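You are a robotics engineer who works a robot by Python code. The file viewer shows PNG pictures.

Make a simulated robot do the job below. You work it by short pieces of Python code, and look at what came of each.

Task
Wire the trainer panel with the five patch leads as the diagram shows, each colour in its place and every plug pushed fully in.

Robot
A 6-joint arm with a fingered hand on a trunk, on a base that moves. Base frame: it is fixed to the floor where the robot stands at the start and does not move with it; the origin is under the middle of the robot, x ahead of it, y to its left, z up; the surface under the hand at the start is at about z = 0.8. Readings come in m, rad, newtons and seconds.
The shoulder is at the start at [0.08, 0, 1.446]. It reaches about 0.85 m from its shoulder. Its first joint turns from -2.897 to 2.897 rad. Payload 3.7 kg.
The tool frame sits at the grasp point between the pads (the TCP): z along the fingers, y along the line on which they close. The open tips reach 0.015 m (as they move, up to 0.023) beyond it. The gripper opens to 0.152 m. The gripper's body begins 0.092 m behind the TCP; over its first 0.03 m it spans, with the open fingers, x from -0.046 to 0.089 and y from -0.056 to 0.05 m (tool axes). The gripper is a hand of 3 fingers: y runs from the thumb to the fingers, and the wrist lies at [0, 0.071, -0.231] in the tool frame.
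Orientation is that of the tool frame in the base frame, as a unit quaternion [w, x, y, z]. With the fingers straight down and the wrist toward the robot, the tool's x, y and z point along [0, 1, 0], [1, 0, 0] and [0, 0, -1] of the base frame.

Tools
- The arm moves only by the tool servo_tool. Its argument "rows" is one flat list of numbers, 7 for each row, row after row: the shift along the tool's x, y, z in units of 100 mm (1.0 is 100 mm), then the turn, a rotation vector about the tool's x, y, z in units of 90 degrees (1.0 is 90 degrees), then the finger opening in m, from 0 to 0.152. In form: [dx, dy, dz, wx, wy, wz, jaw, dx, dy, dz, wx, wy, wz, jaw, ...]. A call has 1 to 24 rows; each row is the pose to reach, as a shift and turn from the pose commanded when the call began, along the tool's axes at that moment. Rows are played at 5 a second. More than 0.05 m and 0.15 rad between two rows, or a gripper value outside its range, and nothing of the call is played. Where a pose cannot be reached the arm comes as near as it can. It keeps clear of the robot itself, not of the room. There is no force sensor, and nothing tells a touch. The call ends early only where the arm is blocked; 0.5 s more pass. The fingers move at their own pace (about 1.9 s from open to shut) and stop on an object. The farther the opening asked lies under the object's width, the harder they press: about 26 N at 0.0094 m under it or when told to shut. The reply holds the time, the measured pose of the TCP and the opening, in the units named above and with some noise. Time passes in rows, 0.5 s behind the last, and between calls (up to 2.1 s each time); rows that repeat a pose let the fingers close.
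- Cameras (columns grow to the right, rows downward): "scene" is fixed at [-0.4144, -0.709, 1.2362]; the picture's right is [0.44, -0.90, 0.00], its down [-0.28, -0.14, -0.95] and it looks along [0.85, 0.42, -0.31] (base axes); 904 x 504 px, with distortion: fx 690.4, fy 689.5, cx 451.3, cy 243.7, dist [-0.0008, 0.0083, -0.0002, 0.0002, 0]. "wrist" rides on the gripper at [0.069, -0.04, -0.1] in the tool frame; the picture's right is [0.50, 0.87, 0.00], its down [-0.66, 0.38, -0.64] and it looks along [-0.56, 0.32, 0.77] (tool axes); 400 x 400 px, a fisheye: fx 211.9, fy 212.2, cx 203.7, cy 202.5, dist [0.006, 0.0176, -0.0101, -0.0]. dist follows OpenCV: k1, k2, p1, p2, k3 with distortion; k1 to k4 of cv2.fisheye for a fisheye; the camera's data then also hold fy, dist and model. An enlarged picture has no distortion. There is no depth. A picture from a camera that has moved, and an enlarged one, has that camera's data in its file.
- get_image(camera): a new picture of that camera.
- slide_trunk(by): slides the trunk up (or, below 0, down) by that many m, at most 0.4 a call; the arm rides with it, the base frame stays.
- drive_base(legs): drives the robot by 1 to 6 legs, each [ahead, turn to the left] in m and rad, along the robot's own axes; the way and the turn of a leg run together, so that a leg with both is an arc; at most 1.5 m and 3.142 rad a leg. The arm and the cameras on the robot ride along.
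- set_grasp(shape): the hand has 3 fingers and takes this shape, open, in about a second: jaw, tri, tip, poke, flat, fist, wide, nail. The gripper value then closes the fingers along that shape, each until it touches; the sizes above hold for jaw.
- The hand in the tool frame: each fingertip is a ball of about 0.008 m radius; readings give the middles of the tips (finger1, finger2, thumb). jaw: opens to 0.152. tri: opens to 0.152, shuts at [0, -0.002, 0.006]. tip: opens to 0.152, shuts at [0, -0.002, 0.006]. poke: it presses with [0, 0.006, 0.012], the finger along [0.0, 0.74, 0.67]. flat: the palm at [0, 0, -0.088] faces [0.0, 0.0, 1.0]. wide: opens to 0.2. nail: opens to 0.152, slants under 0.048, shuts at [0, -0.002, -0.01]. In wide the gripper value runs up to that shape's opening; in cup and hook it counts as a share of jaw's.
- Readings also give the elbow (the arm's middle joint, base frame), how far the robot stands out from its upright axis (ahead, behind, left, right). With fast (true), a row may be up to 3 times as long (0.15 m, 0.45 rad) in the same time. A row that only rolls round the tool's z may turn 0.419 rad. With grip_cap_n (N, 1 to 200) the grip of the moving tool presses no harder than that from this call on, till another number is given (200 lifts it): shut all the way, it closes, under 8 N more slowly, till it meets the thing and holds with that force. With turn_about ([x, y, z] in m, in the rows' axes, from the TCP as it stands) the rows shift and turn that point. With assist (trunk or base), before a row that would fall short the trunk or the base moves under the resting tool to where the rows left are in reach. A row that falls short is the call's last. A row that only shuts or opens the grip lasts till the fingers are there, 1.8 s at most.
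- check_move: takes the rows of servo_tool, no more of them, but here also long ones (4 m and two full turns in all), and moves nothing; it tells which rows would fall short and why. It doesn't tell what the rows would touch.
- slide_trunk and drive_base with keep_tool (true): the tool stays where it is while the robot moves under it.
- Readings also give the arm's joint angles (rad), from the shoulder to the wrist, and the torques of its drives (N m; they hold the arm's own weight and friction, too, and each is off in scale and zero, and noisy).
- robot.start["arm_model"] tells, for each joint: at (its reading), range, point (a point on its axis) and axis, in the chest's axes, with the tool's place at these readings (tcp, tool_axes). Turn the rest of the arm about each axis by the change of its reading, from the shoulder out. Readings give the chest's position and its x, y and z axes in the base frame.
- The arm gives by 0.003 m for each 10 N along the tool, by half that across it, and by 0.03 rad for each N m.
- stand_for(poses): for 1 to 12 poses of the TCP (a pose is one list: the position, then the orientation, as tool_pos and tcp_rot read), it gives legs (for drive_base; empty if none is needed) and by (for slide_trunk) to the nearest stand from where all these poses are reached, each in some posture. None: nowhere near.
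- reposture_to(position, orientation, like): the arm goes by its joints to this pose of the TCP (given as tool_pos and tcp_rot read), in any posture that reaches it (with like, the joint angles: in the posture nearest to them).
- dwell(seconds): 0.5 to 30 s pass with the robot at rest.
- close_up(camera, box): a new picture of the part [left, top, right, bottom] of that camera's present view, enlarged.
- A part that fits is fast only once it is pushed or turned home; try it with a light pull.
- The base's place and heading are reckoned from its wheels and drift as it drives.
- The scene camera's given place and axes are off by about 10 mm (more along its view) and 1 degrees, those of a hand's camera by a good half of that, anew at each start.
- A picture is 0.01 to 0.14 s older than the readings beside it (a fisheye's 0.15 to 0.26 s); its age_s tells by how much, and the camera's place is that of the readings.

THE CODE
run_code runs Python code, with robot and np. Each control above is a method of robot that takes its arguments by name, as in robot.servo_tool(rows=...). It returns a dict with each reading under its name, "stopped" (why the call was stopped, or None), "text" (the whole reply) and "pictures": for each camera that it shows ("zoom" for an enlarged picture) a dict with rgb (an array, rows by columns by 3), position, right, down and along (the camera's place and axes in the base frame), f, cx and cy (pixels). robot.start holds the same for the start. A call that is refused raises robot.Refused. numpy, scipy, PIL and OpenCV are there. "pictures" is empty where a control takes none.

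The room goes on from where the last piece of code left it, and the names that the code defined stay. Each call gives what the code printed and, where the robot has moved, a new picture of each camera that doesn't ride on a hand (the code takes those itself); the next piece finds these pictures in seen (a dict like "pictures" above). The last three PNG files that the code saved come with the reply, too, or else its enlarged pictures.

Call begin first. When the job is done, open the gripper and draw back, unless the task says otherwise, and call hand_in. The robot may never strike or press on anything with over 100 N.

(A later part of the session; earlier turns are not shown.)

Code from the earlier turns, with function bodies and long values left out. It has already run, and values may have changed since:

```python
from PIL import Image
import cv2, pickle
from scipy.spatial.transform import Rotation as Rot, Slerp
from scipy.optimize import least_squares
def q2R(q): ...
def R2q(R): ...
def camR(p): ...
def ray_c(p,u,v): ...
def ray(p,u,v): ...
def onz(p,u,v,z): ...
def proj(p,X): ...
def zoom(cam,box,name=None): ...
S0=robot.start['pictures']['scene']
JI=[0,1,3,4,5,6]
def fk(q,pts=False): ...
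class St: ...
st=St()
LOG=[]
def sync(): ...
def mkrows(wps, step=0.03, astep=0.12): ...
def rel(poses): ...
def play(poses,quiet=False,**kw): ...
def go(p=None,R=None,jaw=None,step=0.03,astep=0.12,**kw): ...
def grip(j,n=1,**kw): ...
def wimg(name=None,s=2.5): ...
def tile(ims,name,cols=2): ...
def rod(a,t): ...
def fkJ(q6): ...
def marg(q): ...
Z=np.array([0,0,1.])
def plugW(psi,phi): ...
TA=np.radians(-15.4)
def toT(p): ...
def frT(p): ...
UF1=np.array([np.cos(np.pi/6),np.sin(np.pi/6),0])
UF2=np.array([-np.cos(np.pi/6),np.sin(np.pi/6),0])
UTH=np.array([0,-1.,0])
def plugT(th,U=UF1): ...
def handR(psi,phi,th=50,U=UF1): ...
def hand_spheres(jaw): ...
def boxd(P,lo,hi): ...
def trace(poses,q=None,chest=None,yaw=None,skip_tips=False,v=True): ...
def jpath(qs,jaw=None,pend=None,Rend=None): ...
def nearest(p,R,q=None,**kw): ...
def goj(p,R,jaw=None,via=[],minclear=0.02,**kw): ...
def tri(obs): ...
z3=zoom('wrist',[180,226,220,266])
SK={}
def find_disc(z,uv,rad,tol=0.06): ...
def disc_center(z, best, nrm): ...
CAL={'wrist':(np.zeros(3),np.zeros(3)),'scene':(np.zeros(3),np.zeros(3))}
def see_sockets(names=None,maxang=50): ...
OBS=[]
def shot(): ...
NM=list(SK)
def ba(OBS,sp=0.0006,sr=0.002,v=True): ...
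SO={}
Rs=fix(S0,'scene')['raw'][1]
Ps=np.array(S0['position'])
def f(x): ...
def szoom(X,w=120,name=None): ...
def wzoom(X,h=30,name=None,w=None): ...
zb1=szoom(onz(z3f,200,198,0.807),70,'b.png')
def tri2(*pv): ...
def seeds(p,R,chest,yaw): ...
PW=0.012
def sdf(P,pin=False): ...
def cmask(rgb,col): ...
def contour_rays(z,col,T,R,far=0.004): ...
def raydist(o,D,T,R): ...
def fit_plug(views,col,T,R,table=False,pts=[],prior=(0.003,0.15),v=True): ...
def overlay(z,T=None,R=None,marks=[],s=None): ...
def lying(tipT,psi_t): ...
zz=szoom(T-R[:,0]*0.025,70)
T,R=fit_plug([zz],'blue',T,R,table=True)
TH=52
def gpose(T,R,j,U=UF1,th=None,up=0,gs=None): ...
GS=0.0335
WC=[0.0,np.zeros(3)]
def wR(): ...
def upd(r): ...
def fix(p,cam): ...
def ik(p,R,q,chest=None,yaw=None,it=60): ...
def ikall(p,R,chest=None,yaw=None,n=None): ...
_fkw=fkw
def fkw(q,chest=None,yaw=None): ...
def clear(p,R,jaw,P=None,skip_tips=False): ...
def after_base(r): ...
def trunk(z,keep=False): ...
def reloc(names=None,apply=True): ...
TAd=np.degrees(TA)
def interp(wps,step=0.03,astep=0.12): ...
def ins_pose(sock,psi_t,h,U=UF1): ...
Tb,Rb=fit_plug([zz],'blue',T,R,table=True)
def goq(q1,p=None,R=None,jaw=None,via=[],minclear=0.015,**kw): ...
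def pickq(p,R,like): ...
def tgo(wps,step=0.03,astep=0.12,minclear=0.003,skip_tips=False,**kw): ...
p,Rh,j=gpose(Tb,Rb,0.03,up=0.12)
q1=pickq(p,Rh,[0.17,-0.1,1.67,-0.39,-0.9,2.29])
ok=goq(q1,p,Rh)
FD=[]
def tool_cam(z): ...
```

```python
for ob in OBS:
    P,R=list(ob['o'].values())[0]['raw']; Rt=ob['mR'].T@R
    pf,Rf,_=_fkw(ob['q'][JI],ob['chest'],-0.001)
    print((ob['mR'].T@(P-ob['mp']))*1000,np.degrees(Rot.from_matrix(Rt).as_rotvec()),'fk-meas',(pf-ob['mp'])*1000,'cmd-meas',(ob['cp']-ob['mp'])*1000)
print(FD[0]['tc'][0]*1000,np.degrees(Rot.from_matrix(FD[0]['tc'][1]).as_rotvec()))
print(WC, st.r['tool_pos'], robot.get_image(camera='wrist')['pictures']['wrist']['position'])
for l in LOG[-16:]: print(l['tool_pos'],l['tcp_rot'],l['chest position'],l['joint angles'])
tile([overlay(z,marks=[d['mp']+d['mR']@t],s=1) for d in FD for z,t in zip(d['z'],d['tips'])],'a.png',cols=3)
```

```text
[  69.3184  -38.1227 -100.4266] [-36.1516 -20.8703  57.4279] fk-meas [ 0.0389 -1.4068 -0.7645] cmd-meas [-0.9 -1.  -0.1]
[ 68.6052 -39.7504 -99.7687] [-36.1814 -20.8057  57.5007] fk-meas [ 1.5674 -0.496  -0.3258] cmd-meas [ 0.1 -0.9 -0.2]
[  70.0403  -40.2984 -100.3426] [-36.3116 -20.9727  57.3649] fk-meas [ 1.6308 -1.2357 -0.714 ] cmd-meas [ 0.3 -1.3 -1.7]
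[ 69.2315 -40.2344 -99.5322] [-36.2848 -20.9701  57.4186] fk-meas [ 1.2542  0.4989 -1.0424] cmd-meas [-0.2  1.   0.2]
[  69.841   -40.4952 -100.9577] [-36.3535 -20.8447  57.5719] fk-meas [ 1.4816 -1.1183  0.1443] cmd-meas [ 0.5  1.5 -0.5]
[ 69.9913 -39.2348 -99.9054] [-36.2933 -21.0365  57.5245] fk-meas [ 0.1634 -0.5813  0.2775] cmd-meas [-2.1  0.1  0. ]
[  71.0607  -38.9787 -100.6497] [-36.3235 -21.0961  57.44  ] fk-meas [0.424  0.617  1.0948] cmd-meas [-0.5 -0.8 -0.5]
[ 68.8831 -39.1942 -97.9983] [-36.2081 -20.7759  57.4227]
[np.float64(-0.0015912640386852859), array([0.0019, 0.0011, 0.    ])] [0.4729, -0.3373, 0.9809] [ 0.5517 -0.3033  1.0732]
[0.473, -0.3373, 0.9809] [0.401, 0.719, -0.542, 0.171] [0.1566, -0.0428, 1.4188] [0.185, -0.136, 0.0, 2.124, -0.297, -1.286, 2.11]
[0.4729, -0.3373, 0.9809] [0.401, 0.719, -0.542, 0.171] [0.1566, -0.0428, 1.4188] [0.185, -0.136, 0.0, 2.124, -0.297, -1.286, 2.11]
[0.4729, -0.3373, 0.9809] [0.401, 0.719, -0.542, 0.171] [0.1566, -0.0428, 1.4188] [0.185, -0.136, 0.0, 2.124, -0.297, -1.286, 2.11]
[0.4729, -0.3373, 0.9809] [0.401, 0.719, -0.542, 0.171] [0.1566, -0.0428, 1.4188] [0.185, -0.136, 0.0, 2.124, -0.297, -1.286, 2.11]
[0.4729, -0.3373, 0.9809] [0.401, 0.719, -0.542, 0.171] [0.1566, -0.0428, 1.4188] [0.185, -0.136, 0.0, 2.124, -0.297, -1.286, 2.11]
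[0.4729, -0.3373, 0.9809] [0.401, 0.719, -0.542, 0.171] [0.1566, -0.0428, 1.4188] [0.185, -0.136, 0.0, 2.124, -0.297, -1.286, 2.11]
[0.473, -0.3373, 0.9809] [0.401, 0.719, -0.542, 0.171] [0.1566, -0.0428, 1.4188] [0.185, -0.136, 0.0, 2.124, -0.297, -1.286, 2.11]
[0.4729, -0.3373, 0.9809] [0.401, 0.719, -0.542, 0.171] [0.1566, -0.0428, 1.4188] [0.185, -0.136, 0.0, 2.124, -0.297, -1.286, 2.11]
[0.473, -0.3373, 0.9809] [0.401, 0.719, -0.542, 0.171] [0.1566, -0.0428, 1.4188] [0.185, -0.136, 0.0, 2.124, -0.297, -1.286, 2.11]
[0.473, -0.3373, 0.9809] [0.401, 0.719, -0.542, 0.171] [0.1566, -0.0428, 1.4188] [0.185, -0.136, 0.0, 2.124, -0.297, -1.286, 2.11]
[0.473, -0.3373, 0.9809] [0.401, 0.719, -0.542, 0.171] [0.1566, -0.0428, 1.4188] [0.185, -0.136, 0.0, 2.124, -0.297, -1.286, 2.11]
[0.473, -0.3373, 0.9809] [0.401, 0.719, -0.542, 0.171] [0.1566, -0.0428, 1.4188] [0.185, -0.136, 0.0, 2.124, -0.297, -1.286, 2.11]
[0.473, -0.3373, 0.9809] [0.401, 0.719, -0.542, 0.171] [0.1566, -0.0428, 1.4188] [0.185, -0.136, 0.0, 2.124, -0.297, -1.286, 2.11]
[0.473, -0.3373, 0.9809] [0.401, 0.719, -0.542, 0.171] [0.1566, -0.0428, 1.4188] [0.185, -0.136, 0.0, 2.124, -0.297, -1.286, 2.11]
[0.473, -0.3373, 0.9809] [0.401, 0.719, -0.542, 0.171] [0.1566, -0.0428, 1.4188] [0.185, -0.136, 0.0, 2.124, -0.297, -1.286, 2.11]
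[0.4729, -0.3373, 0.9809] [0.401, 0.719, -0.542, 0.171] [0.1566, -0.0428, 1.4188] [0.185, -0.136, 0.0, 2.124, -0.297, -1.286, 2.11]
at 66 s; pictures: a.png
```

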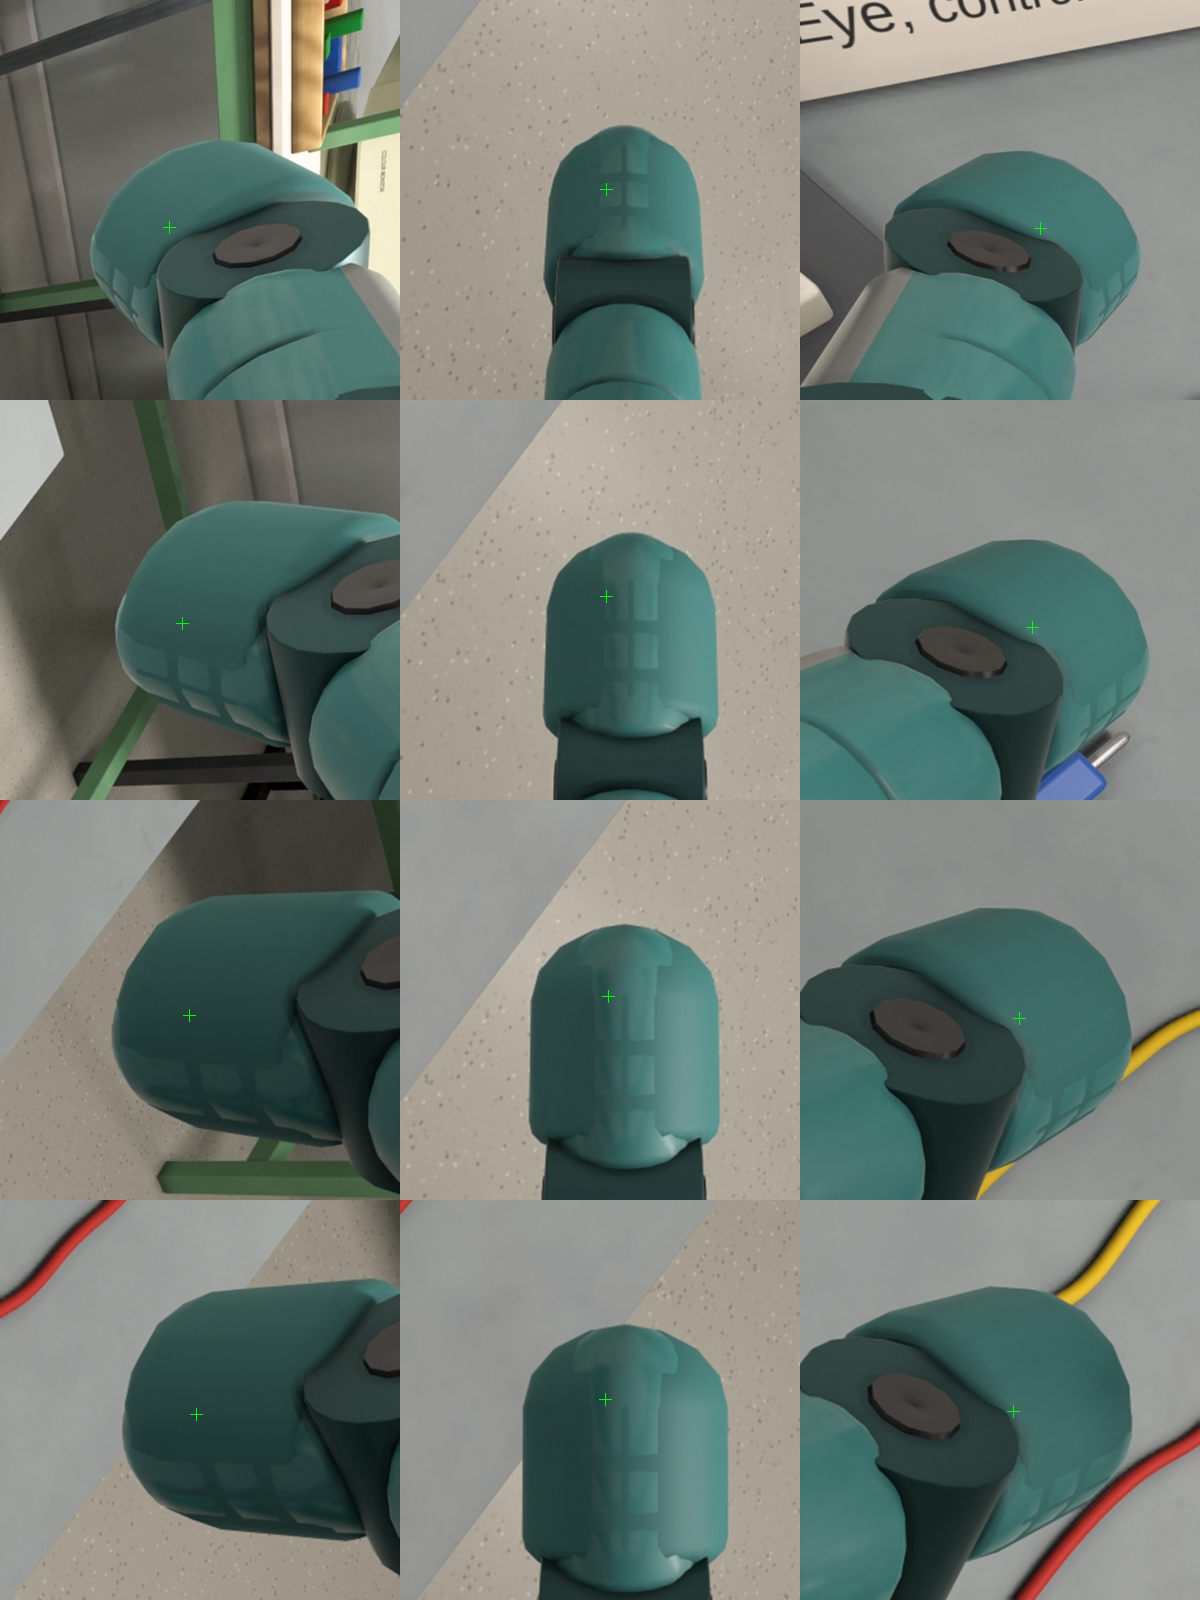

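```python
RC0=Rot.from_rotvec(np.radians([-36.27,-20.92,57.46])).as_matrix(); PC0=np.array([0.0693,-0.040,-0.100])
def teal_contour(z):
    h=cv2.cvtColor(cv2.GaussianBlur(z['rgb'],(0,0),0.7),cv2.COLOR_RGB2HSV).astype(int)
    m=((h[...,0]>=76)&(h[...,0]<=100)&(h[...,1]>50)).astype(np.uint8); m=cv2.morphologyEx(m,cv2.MORPH_OPEN,np.ones((3,3),np.uint8))
    cs,_=cv2.findContours(m,cv2.RETR_EXTERNAL,cv2.CHAIN_APPROX_NONE); c=max(cs,key=cv2.contourArea)[:,0]
    c=c[(c[:,0]>1)&(c[:,1]>1)&(c[:,0]<m.shape[1]-2)&(c[:,1]<m.shape[0]-2)][::5].astype(float)
    D=np.c_[(c[:,0]-z['cx'])/z['f'],(c[:,1]-z['cy'])/z['f'],np.ones(len(c))]; return c,D/np.linalg.norm(D,axis=1,keepdims=True)
US=[UF1,UF2,UTH]; TT=np.linspace(-0.025,0.025,101)
def tipsdf(P,sh):  # P[...,0] along link
    Rr,xe,ra,rb=sh; rho=np.hypot(P[...,1],P[...,2]); a=(P[...,0]-(xe-ra))/ra; b=(rho-(Rr-rb))/rb
    return (np.hypot(np.maximum(a,0),np.maximum(b,0))+np.minimum(np.maximum(a,b),0)-1)*(ra+rb)/2
def tipray(o,D,c,u,s,sh):
    d=-u*np.sin(s)+Z*np.cos(s); e=np.cross(Z,u); F=np.stack([d,e,np.cross(d,e)],1)
    t=D@(c-o); P=(o+D[:,None,:]*(t[:,None]+TT)[...,None]-c)@F; S=tipsdf(P,sh); i=S.argmin(1); k=np.arange(len(D)); return S[k,i],P[k,i,0]
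FC=[[teal_contour(z) for z in d['z']] for d in FD]
def model(x):
    Rc=RC0@Rot.from_rotvec(x[:3]).as_matrix(); o=PC0+RC0@x[3:6]; return Rc,o,x[6:10],x[10:14],x[14:].reshape(4,3,3)
x=np.r_[CAL['wrist'][0],CAL['wrist'][1],0.01,0.009,0.008,0.008,np.radians([5,35,45,50]),np.zeros(36)]
for far in (0.004,0.002,0.0008):
    Rc,o,sh,sl,dt=model(x); use=[]
    for i,d in enumerate(FD):
        for k in range(3):
            D=FC[i][k][1]; s,px=tipray(o,D@Rc.T,d['tips'][k]+dt[i,k],US[k],sl[i],sh); use.append((i,k,D[(np.abs(s)<far)&(px>-0.008)&(px<0.015)]))
    def f(x):
        Rc,o,sh,sl,dt=model(x)
        return np.concatenate([tipray(o,D@Rc.T,FD[i]['tips'][k]+dt[i,k],US[k],sl[i],sh)[0]/0.0004 for i,k,D in use]+[dt.ravel()/0.0002])
    s=least_squares(f,x,loss='soft_l1',x_scale=np.r_[[0.01]*3,[0.001]*7,[0.1]*4,[0.001]*36],max_nfev=15); x=s.x
    print([len(u[2]) for u in use],np.sqrt(np.mean(s.fun**2))*0.4)
print('rv',np.degrees(x[:3]),'t',x[3:6]*1000,'shape',x[6:10]*1000,'slant',np.degrees(x[10:14])); print(np.sqrt(np.diag(np.linalg.inv(s.jac.T@s.jac)))[:10]*1000)
print('BA',np.degrees(CAL['wrist'][0]),CAL['wrist'][1]*1000)
xf=x.copy(); usef=use
```

```text
[63, 51, 70, 71, 53, 89, 84, 69, 109, 84, 76, 122] 0.5063212955520641
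[69, 52, 68, 83, 59, 75, 86, 68, 76, 86, 75, 81] 0.3419869956318348
[58, 49, 53, 77, 55, 60, 80, 62, 68, 79, 69, 72] 0.19497219008661196
rv [ 0.4178  0.7991 -0.1143] t [-0.7703  7.599   6.204 ] shape [   10.1308   306.2856   310.017  20891.1623] slant [-4.3317 12.0924 16.7641 22.473 ]
[     3.6553      7.199       3.6826      0.9897      0.6969      0.9171      0.072    3629.1041   3629.0826 489257.913 ]
BA [ 0.4041  0.5393 -0.7129] [1.384  6.4744 6.4805]
at 66 s; pictures: none, as the robot has not moved
```

```python
def tipsdf(P,sh):
    Rr,xe,ra,tp=sh; rho=np.hypot(P[...,1],P[...,2]); a=P[...,0]-(xe-ra); b=rho-(Rr-ra)+tp*50*np.minimum(a,0)
    return np.hypot(np.maximum(a,0),np.maximum(b,0))+np.minimum(np.maximum(a,b),0)-ra
x=np.r_[xf[:6],0.01,0.009,0.008,0.0,np.radians([5,35,45,50]),np.zeros(36)]
for far in (0.004,0.002,0.001):
    Rc,o,sh,sl,dt=model(x); use=[]
    for i,d in enumerate(FD):
        for k in range(3):
            D=FC[i][k][1]; s,px=tipray(o,D@Rc.T,d['tips'][k]+dt[i,k],US[k],sl[i],sh); use.append((i,k,D[(np.abs(s)<far)&(px>-0.008)&(px<0.015)]))
    def ff(x):
        Rc,o,sh,sl,dt=model(x)
        return np.concatenate([tipray(o,D@Rc.T,FD[i]['tips'][k]+dt[i,k],US[k],sl[i],sh)[0]/0.0005 for i,k,D in use]+[dt.ravel()/0.0002,(sh-[0.01,0.009,0.008,0])/[0.001,0.001,0.001,0.0002]])
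    s=least_squares(ff,x,loss='soft_l1',x_scale=np.r_[[0.01]*3,[0.001]*7,[0.1]*4,[0.001]*36],max_nfev=15); x=s.x
    print([len(u[2]) for u in use],np.sqrt(np.mean(s.fun**2))*0.5)
print('rv',np.degrees(x[:3]),'t',x[3:6]*1000,'shape',x[6:10]*1000,'slant',np.degrees(x[10:14])); print(np.sqrt(np.diag(np.linalg.inv(s.jac.T@s.jac)))[:10]*1000)
xf=x.copy()
def toolbest(mp,mR,cp,cR,raw):
    P,R=raw; R2=R@RC0.T; p2=P-R2@PC0
    Rm=Rot.from_matrix([mR,R2,cR]).mean(weights=[1,1,0.5]).as_matrix(); return (mp+(P-Rm@PC0)+cp)/3,Rm
TB=[toolbest(ob['mp'],ob['mR'],ob['cp'],ob['cR'],list(ob['o'].values())[0]['raw']) for ob in OBS]; nv=len(OBS)
def fj(y):
    x=y[:50]; z=y[50]; xy=y[51:75].reshape(12,2); pv=y[75:].reshape(nv,6); Rc,o,_,_,_=model(x); res=[]
    for k,ob in enumerate(OBS):
        p=TB[k][0]+pv[k,3:]; R=Rot.from_rotvec(pv[k,:3]).as_matrix()@TB[k][1]; C=p+R@o
        for n,ob_ in ob['o'].items():
            d=(R@Rc).T@(np.r_[xy[NM.index(n)],z]-C); res+=list((d/np.linalg.norm(d)-ob_['d'])/0.0003)
    return np.r_[ff(x),res,(pv[:,:3]/0.002).ravel(),(pv[:,3:]/0.0006).ravel()]
y=np.r_[xf,SK['S0'][2],np.array([SK[n][:2] for n in NM]).ravel(),np.zeros(nv*6)]
s=least_squares(fj,y,x_scale=0.001,max_nfev=12); y=s.x
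print('rv',np.degrees(y[:3]),'t',y[3:6]*1000,'shape',y[6:10]*1000,'z',y[50]); print(np.sqrt(np.diag(np.linalg.inv(s.jac.T@s.jac)))[[0,1,2,3,4,5,50,51,52]]*1000)
pv=y[75:].reshape(nv,6); print(np.c_[np.degrees(pv[:,:3]),pv[:,3:]*1000])
for n,p in zip(NM,y[51:75].reshape(12,2)): print(n,toT(np.r_[p,y[50]]),(p-SK[n][:2])*1000)
```

```text
[65, 39, 64, 80, 39, 86, 90, 65, 96, 90, 69, 106] 0.8556711621677463
[71, 58, 68, 86, 65, 75, 92, 73, 88, 93, 81, 95] 0.4342309006169306
[63, 56, 58, 84, 63, 66, 89, 72, 75, 91, 79, 80] 0.28536904643940003
rv [ 0.5516  0.5639 -0.3038] t [-0.18    6.1089  7.4828] shape [10.2679  6.9464  9.5029 -0.1599] slant [ 3.7604 21.4886 37.2513 48.038 ]
[2.8544 5.7145 2.752  0.7926 0.4188 0.5775 0.0527 0.297  0.2998 0.2206]
rv [ 0.3693  0.5159 -0.3167] t [-0.1728  5.8076  7.3115] shape [10.265   6.8556  9.4376 -0.1892] z 0.8395722008907022
[1.2703 1.3513 1.2694 0.2011 0.2282 0.4072 0.8162 0.5603 0.3791]
[[-0.179   0.0255  0.1697  0.1714 -0.4532  0.142 ]
 [-0.0185 -0.0413 -0.1204  0.259  -0.4123  0.1685]
 [ 0.2376  0.2992  0.7668 -1.8113  1.1171 -1.0551]
 [ 0.0312 -0.0656 -0.079   0.4478  0.5439 -0.5908]
 [ 0.117  -0.2255 -0.226   1.4716  0.1412  1.3049]
 [ 0.0423  0.032  -0.125   0.0204 -1.1812  0.1121]
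 [ 0.1298  0.0715 -0.2041 -0.5586  0.2446 -0.0816]]
S24 [0.7192 0.2065 0.8396] [2.1416 1.0606]
S0 [0.669  0.2059 0.8396] [1.9726 1.4685]
P24 [0.72   0.1333 0.8396] [1.5152 0.8018]
POUT [0.6698 0.1327 0.8396] [1.3639 1.199 ]
INX [0.7208 0.065  0.8396] [0.9467 0.6037]
INY [0.6706 0.0645 0.8396] [0.81   0.9904]
OUTX [0.7214 0.0168 0.8396] [0.5435 0.5053]
OUTY [0.6711 0.0163 0.8396] [0.4343 0.862 ]
COIL [ 0.7222 -0.0516  0.8396] [-0.0049  0.4099]
B0 [ 0.6719 -0.0521  0.8396] [-0.0964  0.7498]
RUN [ 0.723  -0.1253  0.8396] [-0.5322  0.4309]
FAULT [ 0.6726 -0.1256  0.8396] [-0.5948  0.7313]
at 66 s; pictures: none, as the robot has not moved
```

```python
RCAM,PCAM,TSH,_,_=model(y[:50]); CAL['wrist']=(y[:3].copy(),y[3:6].copy())
for n,p in zip(NM,y[51:75].reshape(12,2)): SK[n]=np.r_[p,y[50]]
def f(x):
    R=Rs@Rot.from_rotvec(x[:3]).as_matrix(); C=Ps+Rs@x[3:]; res=[]
    for n,d in SO.items():
        e=R.T@(SK[n]-C); res+=list((e/np.linalg.norm(e)-d)/0.0001)
    return np.r_[res,x[:3]/0.015,x[3:]/np.array([0.01,0.01,0.02])]
s=least_squares(f,np.zeros(6),x_scale=0.001); print(np.degrees(s.x[:3]),s.x[3:]*1000,np.sqrt(np.mean(s.fun[:-6]**2)))
CAL['scene']=(s.x[:3].copy(),s.x[3:].copy())
_fix=fix
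def fix(p,cam):
    q=_fix(p,cam)
    if cam=='wrist':
        tp,tR=toolbest(st.mp,st.mR,st.p,st.R,q['raw']); q['tool']=(tp,tR)
        q['position']=tp+tR@PCAM; q['right'],q['down'],q['along']=(tR@RCAM).T
    return q
S1=fix(S0,'scene')
def refix(z):
    q=dict(z); q['position']=S1['position']; q['right'],q['down'],q['along']=camR(S1).T; return q
z3n=dict(z3); z3n['position']=TB[0][0]+pv[0,3:]+TB[0][1]@PCAM; z3n['right'],z3n['down'],z3n['along']=(Rot.from_rotvec(pv[0,:3]).as_matrix()@TB[0][1]@RCAM).T
print(tri2((refix(zb1),358,238),(z3n,88,198)),tri2((refix(zb1),582,308),(z3n,341,197)))
def slant(j): return np.radians(np.interp(j,[0,0.035,0.07,0.11,0.152],[50,48,37,21.5,4]))
def teal_all(z):
    h=cv2.cvtColor(cv2.GaussianBlur(z['rgb'],(0,0),0.7),cv2.COLOR_RGB2HSV).astype(int)
    m=((h[...,0]>=76)&(h[...,0]<=100)&(h[...,1]>55)).astype(np.uint8); m=cv2.morphologyEx(m,cv2.MORPH_OPEN,np.ones((3,3),np.uint8))
    cs,_=cv2.findContours(m,cv2.RETR_EXTERNAL,cv2.CHAIN_APPROX_NONE); c=np.vstack([c[:,0] for c in cs if len(c)>60])
    c=c[(c[:,0]>1)&(c[:,1]>1)&(c[:,0]<m.shape[1]-2)&(c[:,1]<m.shape[0]-2)][::4].astype(float)
    D=np.c_[(c[:,0]-z['cx'])/z['f'],(c[:,1]-z['cy'])/z['f'],np.ones(len(c))]@camR(z).T; return D/np.linalg.norm(D,axis=1,keepdims=True)
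def hand_off(zs,tp,tR,tips,j,v=True):
    # shift (across the scene camera's view) that puts the modelled fingertips on their outlines
    Ds=[teal_all(z) for z in zs]; o=zs[0]['position']; d=tp-o; d/=np.linalg.norm(d); e1=np.cross(d,Z); e1/=np.linalg.norm(e1); e2=np.cross(e1,d); D=np.vstack(Ds)@tR; x=np.zeros(2)
    def rd(x,D):
        oo=tR.T@(o-tp-e1*x[0]-e2*x[1]); S=[tipray(oo,D,tips[k],US[k],slant(j),TSH) for k in range(3)]
        s=np.array([a for a,b in S]); px=np.array([b for a,b in S]); i=s.argmin(0); k=np.arange(len(D)); return s[i,k],px[i,k]
    for far in (0.005,0.002,0.0008):
        s,px=rd(x,D); Du=D[(np.abs(s)<far)&(px>-0.010)&(px<0.02)]
        r=least_squares(lambda x:rd(x,Du)[0],x,loss='soft_l1',f_scale=0.0003,x_scale=0.001); x=r.x
    if v: print('hand off right/up mm',x*1000,'n',len(Du),'rms %.2f'%(1000*np.sqrt(np.mean(r.fun**2))))
    return e1*x[0]+e2*x[1],d
for d in FD: hand_off([refix(z) for z in d['sc']],d['mp'],d['mR'],d['tips'],d['j'])
print(st.mp-st.p)
```

```text
[-0.9499  0.5544 -0.3002] [  2.5662  -2.8646 -18.8504] 0.4926689482885979
(array([0.5983, 0.0613, 0.803 ]), array([0.35, 0.35])) (array([0.5859, 0.0123, 0.8038]), array([0.19, 0.19]))
hand off right/up mm [ 1.1456 -4.3742] n 84 rms 0.39
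hand off right/up mm [ 0.4737 -3.4678] n 85 rms 0.36
hand off right/up mm [ 0.3054 -5.7979] n 280 rms 0.42
hand off right/up mm [ 1.0129 -4.5493] n 418 rms 0.38
[-0.0012  0.0005  0.0001]
at 66 s; pictures: none, as the robot has not moved
```

```python
ZT=0.7975
def shiftcam(z,dv):
    q=dict(z); q['position']=z['position']+dv; return q
def measure_lying(col,T,R,scene=True,names=('a.png','b.png')):
    # returns plug pose in the hand's (commanded) frame of reference
    w=fix(wimg(),'wrist'); c=T-R[:,0]*0.025; zw=wzoom(c,min(60,0.042/np.linalg.norm(c-w['position'])*212),w=w); tp,tR=zw['tool']
    dz=0
    if scene:
        zp=szoom(c,70); zh=szoom((tp+c)/2,110); Ts,Rs_=fit_plug([zp],col,np.r_[T[:2],ZT+PW/2],R,table=True)
        off,d=hand_off([zh],tp,tR,st.tips,st.r['width'])
        k=0.
        for it in range(2):
            Tw,Rw=fit_plug([shiftcam(zw,off+d*k)],col,Ts,Rs_,table=True,v=it>0)
            # choose the depth k so that both cameras agree along the scene view
            cw=Tw-Rw[:,0]*0.028; cs=Ts-Rs_[:,0]*0.028; v=cw-zw['position']; g=d-v*d[2]/v[2]; dh=np.r_[d[:2],0]
            k+=((cs-cw)@dh)/(g@dh)
        off=off+d*k; print('hand true-minus-read (T) mm',toT(off)*1000,'left over',toT(cs-cw)*1000); dz=-off[2]
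        Image.fromarray(overlay(zh,Ts,Rs_,marks=[tp+off+tR@t for t in st.tips])).save(names[1])
    T2,R2=fit_plug([zw],col,np.r_[T[:2],ZT+PW/2+dz],R,table=True); Image.fromarray(overlay(zw,T2,R2)).save(names[0])
    # express relative to the commanded pose
    dR=st.R@tR.T; G=T2-R2[:,0]*GS; G2=st.p+dR@(G-tp); print('tip z in hand terms',G2[2])
    return G2+R2[:,0]*GS,R2
Tb=np.r_[Tb[:2],ZT+PW/2]; Tb,Rb=fit_plug([refix(zz)],'blue',Tb,Rb,table=True)
tgo([gpose(Tb,Rb,0.03,up=0.06,gs=GS+0.03),gpose(Tb,Rb,0.03,up=0.028,gs=GS+0.03)])
T2,R2=measure_lying('blue',Tb,Rb)
```

```text
fit n [145] rms mm 0.26 tip(T) [ 0.5663 -0.2299  0.8035] psi_t -88.9 a [-0.2468 -0.9691  0.    ]
trace: err 0.0000 marg 0.52 dq 0.11 clear (0.0121, 'panel', 15) qend [ 0.05 -0.1   1.58 -0.5  -0.87  2.48]
t 67.2 pos [ 0.4996 -0.3125  0.8456] err mm [-0.4322  0.1894 -1.1561] deg [-0.0107  0.0525  0.1781] w 0.0289 q [ 0.052 -0.103  1.58  -0.501 -0.864  2.477]
fit n [146] rms mm 0.30 tip(T) [ 0.5664 -0.2298  0.8035] psi_t -88.7 a [-0.2443 -0.9697  0.    ]
hand off right/up mm [ 0.8056 -6.0014] n 100 rms 0.38
fit n [182] rms mm 0.23 tip(T) [ 0.5657 -0.2309  0.8035] psi_t -91.3 a [-0.2865 -0.9581  0.    ]
hand true-minus-read (T) mm [-4.232  -4.4678 -4.049 ] left over [-0.5589  1.0107  0.    ]
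fit n [182] rms mm 0.23 tip(T) [ 0.5701 -0.2262  0.8075] psi_t -91.3 a [-0.2869 -0.958   0.    ]
tip z in hand terms 0.8078886153289919
at 67 s; pictures: scene, b.png, a.png
```

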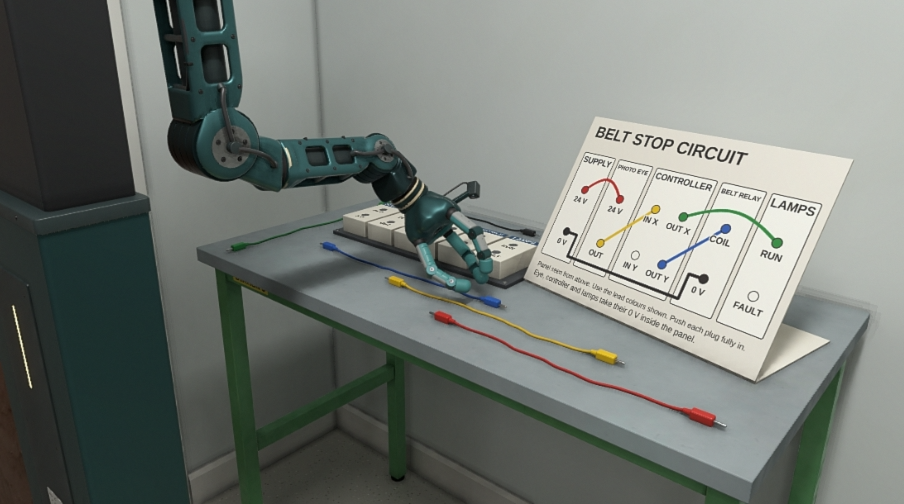

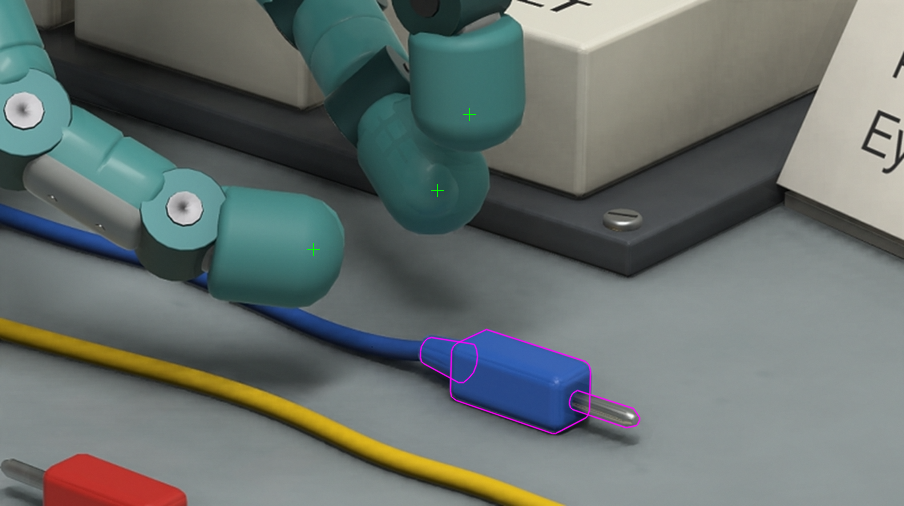

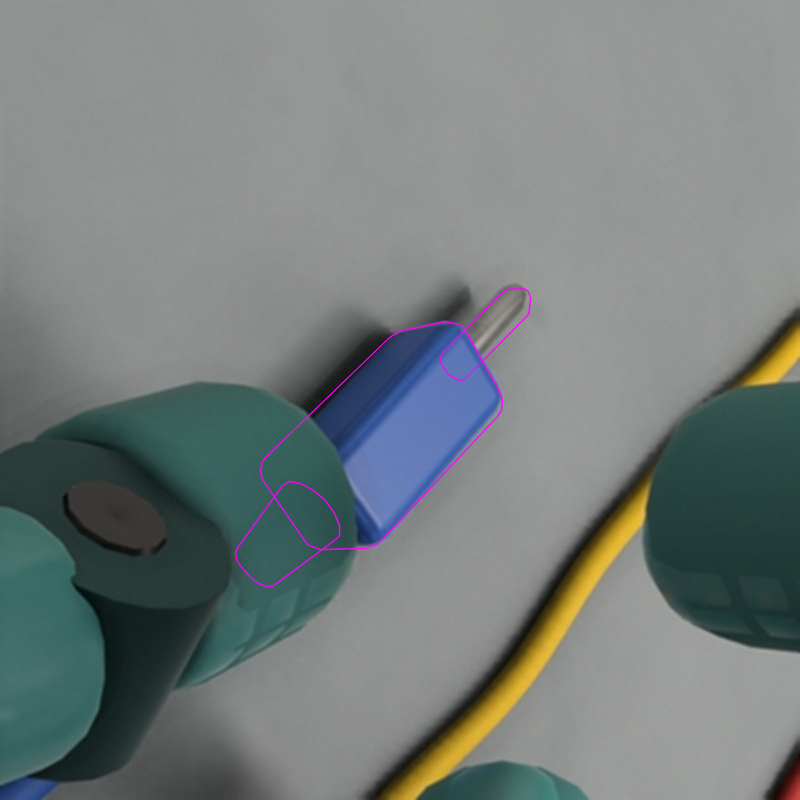

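```python
R2=plugW(-89.5+TAd,0); T2=T2.copy()
tgo([gpose(T2,R2,0.03,up=0.016),gpose(T2,R2,0.03,up=0.005)],step=0.01,skip_tips=True,minclear=0.0)
ims=[]
for up in (0.005,0.002,0.0005,-0.001):
    go(*gpose(T2,R2,0.03,up=up),quiet=True)
    zh=szoom(Tb-Rb[:,0]*0.03+Z*0.012,90); off,d=hand_off([zh],st.p,st.R,st.tips,st.r['width'])
    print(up,'meas-cmd',(st.mp-st.p)*1000,st.tips.ravel()*1000,st.r['joint torques'])
    ims.append(zh['rgb'])
tile(ims,'a.png'); wzoom(st.p,50,'b.png');
```

```text
trace: err 0.0002 marg 0.55 dq 0.03 clear (0.0024, 'panel', 15) qend [ 0.15 -0.06  1.47 -0.48 -0.76  2.43]
t 68.7 pos [ 0.4966 -0.3367  0.8267] err mm [-1.5868  2.4926 -1.4447] deg [0.0334 0.0192 0.265 ] w 0.0289 q [ 0.143 -0.061  1.461 -0.476 -0.757  2.426]
hand off right/up mm [ 0.3537 -7.896 ] n 95 rms 0.43
0.005 meas-cmd [-0.7866  2.5913 -3.3447] [ 19.8  10.6   5.8 -19.7  11.1   6.1  -0.3 -22.5   5.7] [0.12, 6.33, 0.26, 4.15, -0.54, 0.45, -0.21]
hand off right/up mm [ 0.7035 -6.8952] n 97 rms 0.45
0.002 meas-cmd [-0.6884  1.4912 -1.3447] [ 19.8  10.6   5.8 -19.7  11.1   6.1  -0.3 -22.5   5.7] [0.48, 6.57, 0.05, 3.77, -0.73, 0.45, -0.21]
hand off right/up mm [ 0.6427 -6.3689] n 102 rms 0.46
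0.0005 meas-cmd [-0.7885  1.3913 -1.0447] [ 19.8  10.6   5.8 -19.7  11.1   6.1  -0.3 -22.5   5.7] [-0.03, 5.85, 0.11, 3.85, -0.51, 0.46, -0.11]
hand off right/up mm [ 0.3371 -5.4949] n 103 rms 0.37
-0.001 meas-cmd [-0.2893  0.8905  0.3553] [ 19.8  10.6   5.8 -19.7  11.1   6.1   0.2 -21.9   5.8] [0.34, 4.73, -0.14, 2.75, 0.41, 0.19, 0.0]
at 71 s; pictures: scene, a.png, b.png
```

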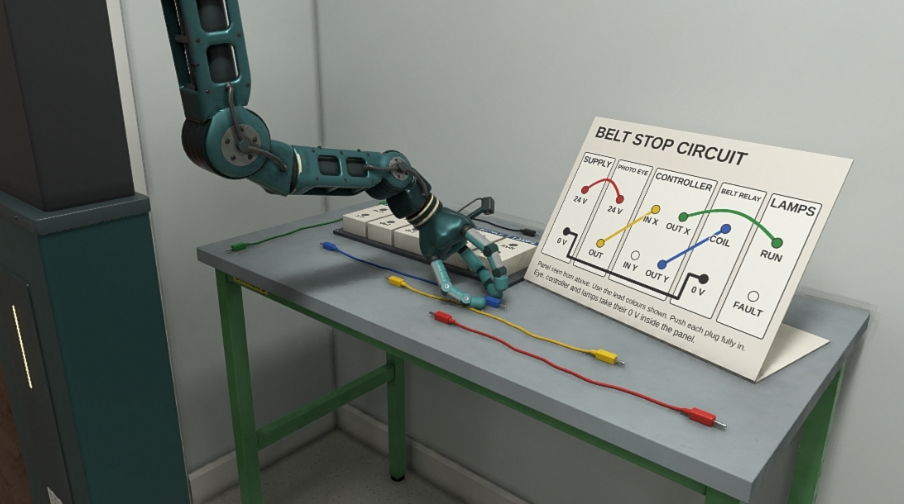

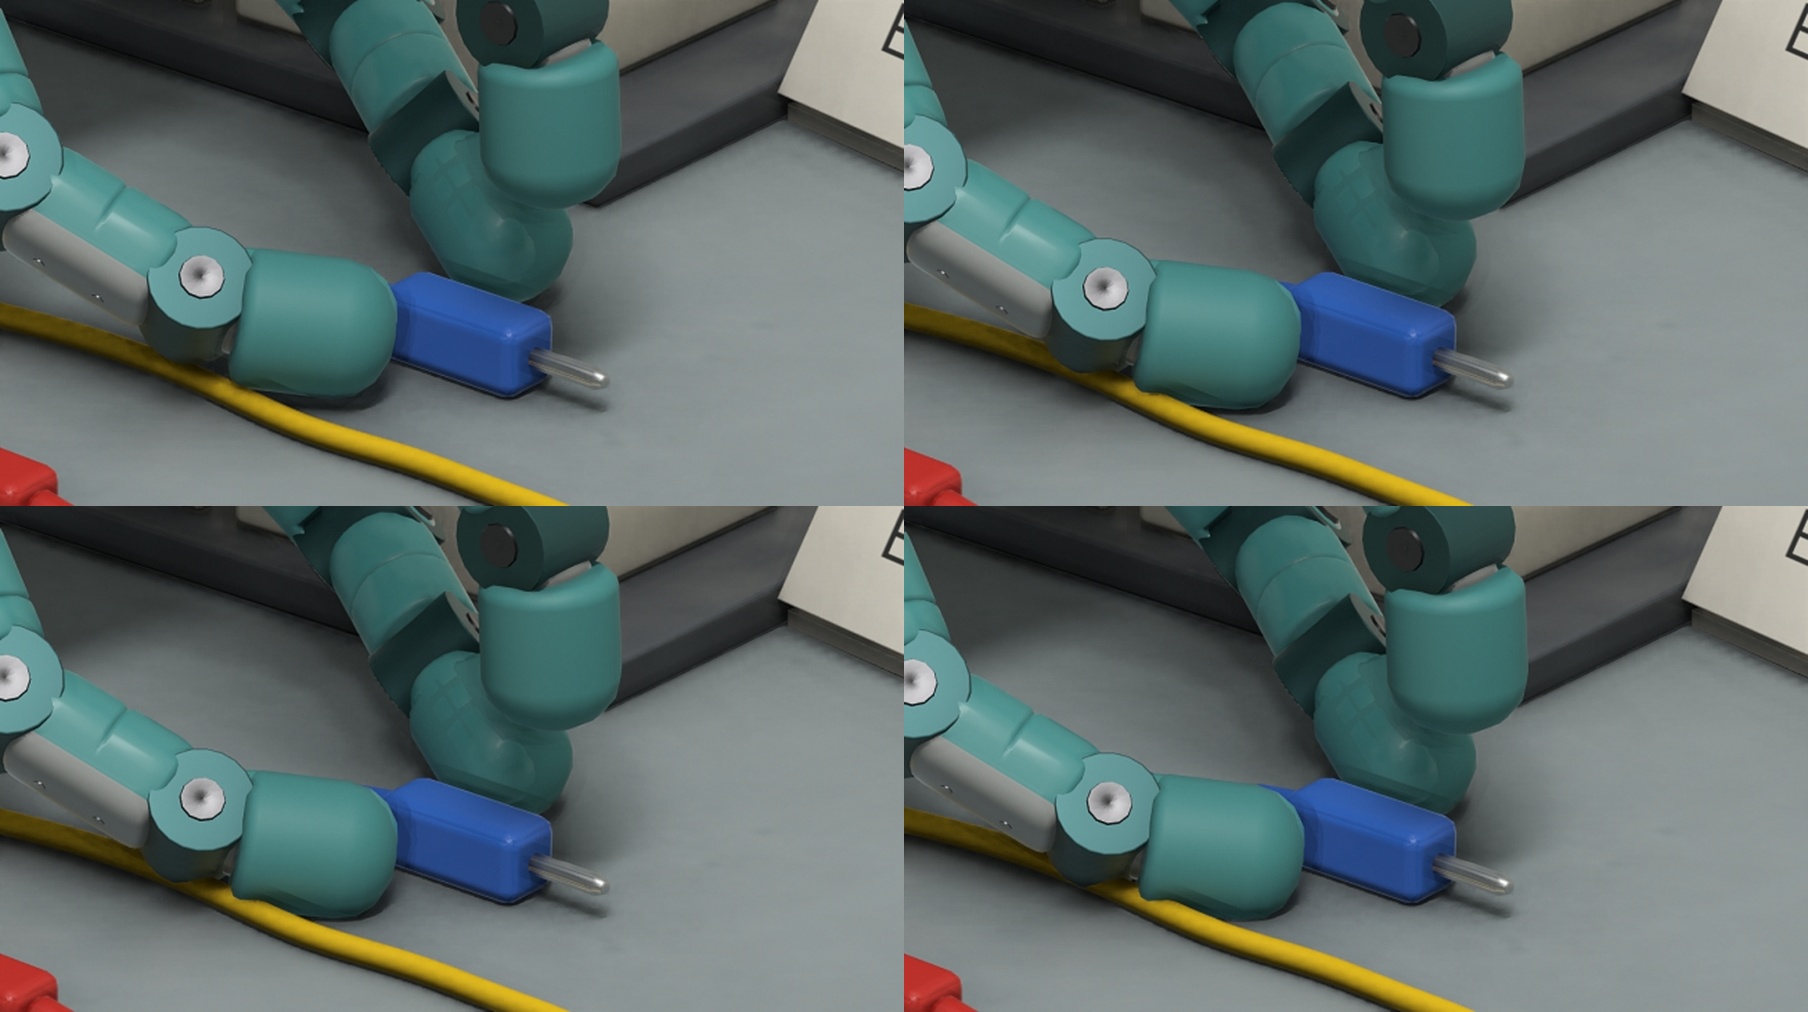

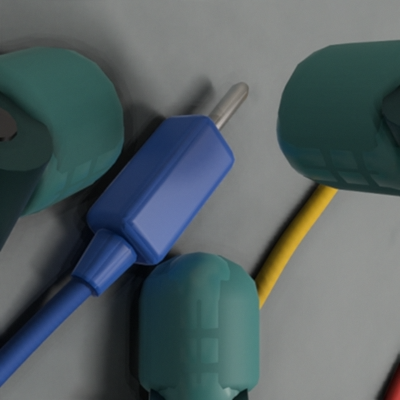

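```python
def cmask(rgb,col):
    h=cv2.cvtColor(cv2.GaussianBlur(rgb,(0,0),0.7),cv2.COLOR_RGB2HSV).astype(int); H,S,V=h[...,0],h[...,1],h[...,2]
    fing=(H>=78)&(H<=98)&(S>55)
    m={'blue':(H>100)&(H<125)&(S>62),'yellow':(H>17)&(H<34)&(S>110),'red':((H<8)|(H>170))&(S>85),'green':(H>48)&(H<76)&(S>75),'black':(V<52)&(S<70)}[col]
    return m,fing
def toolview(z):
    q=dict(z); q['position']=PCAM.copy(); q['right'],q['down'],q['along']=RCAM.T; return q
def tips_in_plug(Tt,Rt): return (st.tips-Tt)@Rt*1000
zw=wzoom(st.p+st.R@[0.003,0,0.012],48); tp,tR=zw['tool']
Tt,Rt=fit_plug([toolview(zw)],'blue',st.R.T@(T2-st.p),st.R.T@R2,prior=(0.002,0.05),v=False)
print(tips_in_plug(Tt,Rt)); print(np.degrees(Rot.from_matrix(plugT(TH).T@Rt).as_rotvec()))
Image.fromarray(overlay(toolview(zw),Tt,Rt,marks=st.tips)).save('a.png')
zp=szoom(Tb-Rb[:,0]*0.03+Z*0.012,90); off,d=hand_off([zp],tp,tR,st.tips,st.r['width'])
for k in (-0.006,-0.003,0,0.003): print(k,((tp+off+d*k+st.tips@tR.T-Tb)@Rb*1000).ravel())
```

```text
[[ -1.0364 -12.1537   5.3051]
 [-27.871  -18.7908 -22.9162]
 [-24.8298  15.405   -5.4092]]
[-26.3515 -11.862    1.3775]
hand off right/up mm [ 0.6777 -5.7318] n 103 rms 0.35
-0.006 [-11.8835  -0.5     29.9814 -32.6781 -20.5284   3.0177 -32.2646  17.9974   3.8497]
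-0.003 [-13.531    1.7195  28.8155 -34.3256 -18.3089   1.8518 -33.9121  20.2169   2.6838]
0 [-15.1786   3.939   27.6495 -35.9731 -16.0893   0.6858 -35.5596  22.4364   1.5178]
0.003 [-16.8261   6.1585  26.4836 -37.6206 -13.8698  -0.4801 -37.2072  24.656    0.3519]
at 71 s; pictures: a.png
```

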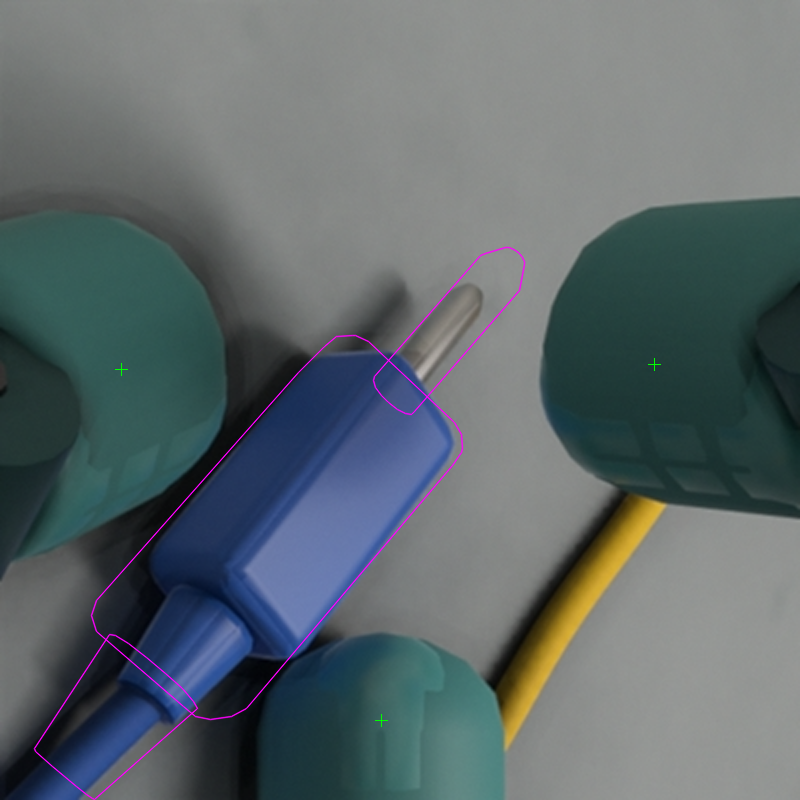

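```python
m,fg=cmask(zw['rgb'],'blue'); vis=zw['rgb'].copy(); vis[m]=(255,255,0); vis[fg]=(255,0,0)
c,o,D=contour_rays(zw,'blue',T2,R2); v2=zw['rgb'].copy()
for u,v in c.astype(int): v2[v,u]=(255,0,0)
hh=cv2.cvtColor(zw['rgb'],cv2.COLOR_RGB2HSV)
print([hh[v,u] for u,v in [(120,240),(170,250),(100,320),(130,195),(60,290),(180,340),(250,320),(100,100)]])
T3,R3=fit_plug([zw],'blue',T2,R2,table=True)
tile([vis,v2,overlay(zw,T3,R3,s=1),hh],'a.png')
print(((tp+st.tips@tR.T-T3)@R3*1000))
```

```text
[array([110, 155,  92], dtype=uint8), array([113, 102, 162], dtype=uint8), array([110, 165, 130], dtype=uint8), array([90, 18, 28], dtype=uint8), array([103,  55,  42], dtype=uint8), array([ 94, 122,  75], dtype=uint8), array([ 80,   7, 112], dtype=uint8), array([ 70,   7, 106], dtype=uint8)]
fit n [165] rms mm 0.39 tip(T) [ 0.5703 -0.2263  0.8079] psi_t -88.1 a [-0.2329 -0.9725  0.    ]
[[-13.546    1.4884  28.5421]
 [-34.6253 -18.24     1.5784]
 [-33.6599  20.2759   2.4104]]
at 71 s; pictures: a.png
```

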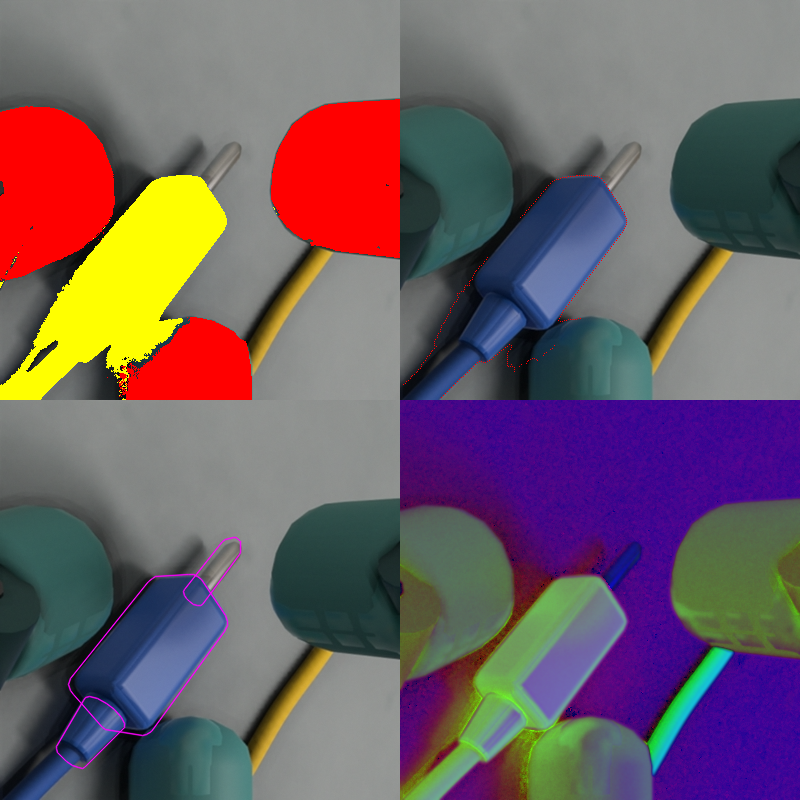

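```python
def cmask(rgb,col):
    b=cv2.GaussianBlur(rgb,(0,0),0.7); h=cv2.cvtColor(b,cv2.COLOR_RGB2HSV).astype(int); H,S,V=h[...,0],h[...,1],h[...,2]; C=b.max(2).astype(int)-b.min(2)
    fing=(H>=78)&(H<=101)&(S>55)&(C>8)
    m={'blue':(H>104)&(H<125)&(C>30),'yellow':(H>15)&(H<34)&(C>50)&(S>100),'red':((H<8)|(H>170))&(C>42),'green':(H>48)&(H<76)&(C>26),'black':(V<52)&(S<70)}[col]
    return m,fing
T2b=T2-R2[:,1]*0.0007
play([gpose(T2b,R2,j,up=-0.0003) for j in (0.026,0.022,0.019,0.019,0.016,0.016)]); print(st.tips.ravel()*1000)
z1_=szoom(Tb-Rb[:,0]*0.03+Z*0.012,90)
grip(0.0,2); print(st.tips.ravel()*1000,st.r['joint torques'])
z2_=szoom(Tb-Rb[:,0]*0.03+Z*0.012,90); w2_=wzoom(st.p+st.R@[0.003,0,0.012],48)
go(st.p+Z*0.03,step=0.008); print(st.tips.ravel()*1000)
z3_=szoom(Tb-Rb[:,0]*0.03+Z*0.035,90); w3_=wzoom(st.p+st.R@[0.003,0,0.012],48)
tile([z1_['rgb'],z2_['rgb'],z3_['rgb']],'a.png'); tile([overlay(w2_),overlay(w3_)],'b.png')
```

```text
t 72.8 pos [ 0.498  -0.3368  0.8198] err mm [-0.0645  0.128  -0.2867] deg [-0.1028 -0.0495 -0.0432] w 0.0158 q [ 0.136 -0.052  1.419 -0.506 -0.733  2.466]
[  4.8   2.8   2.2 -11.1   7.    5.   -0.4 -15.    4.8]
t 73.6 pos [ 0.4982 -0.3368  0.8203] err mm [0.1355 0.1277 0.2133] deg [-0.0835 -0.0958 -0.125 ] w 0.0147 q [ 0.134 -0.051  1.419 -0.51  -0.735  2.468]
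[ -0.9   0.2  -2.1 -11.    6.3   3.7   0.2 -12.8   4.3] [-0.59, 5.0, 0.61, 3.49, 0.29, 0.24, 0.03]
t 74.8 pos [ 0.498  -0.3376  0.8474] err mm [-0.0658 -0.672  -2.6867] deg [ 0.0446 -0.1392 -0.0431] w 0.0133 q [ 0.136 -0.077  1.559 -0.45  -0.836  2.391]
[ -2.3  -0.7  -1.5 -11.    6.3   3.7   0.2 -12.8   4.3]
at 75 s; pictures: scene, a.png, b.png
```

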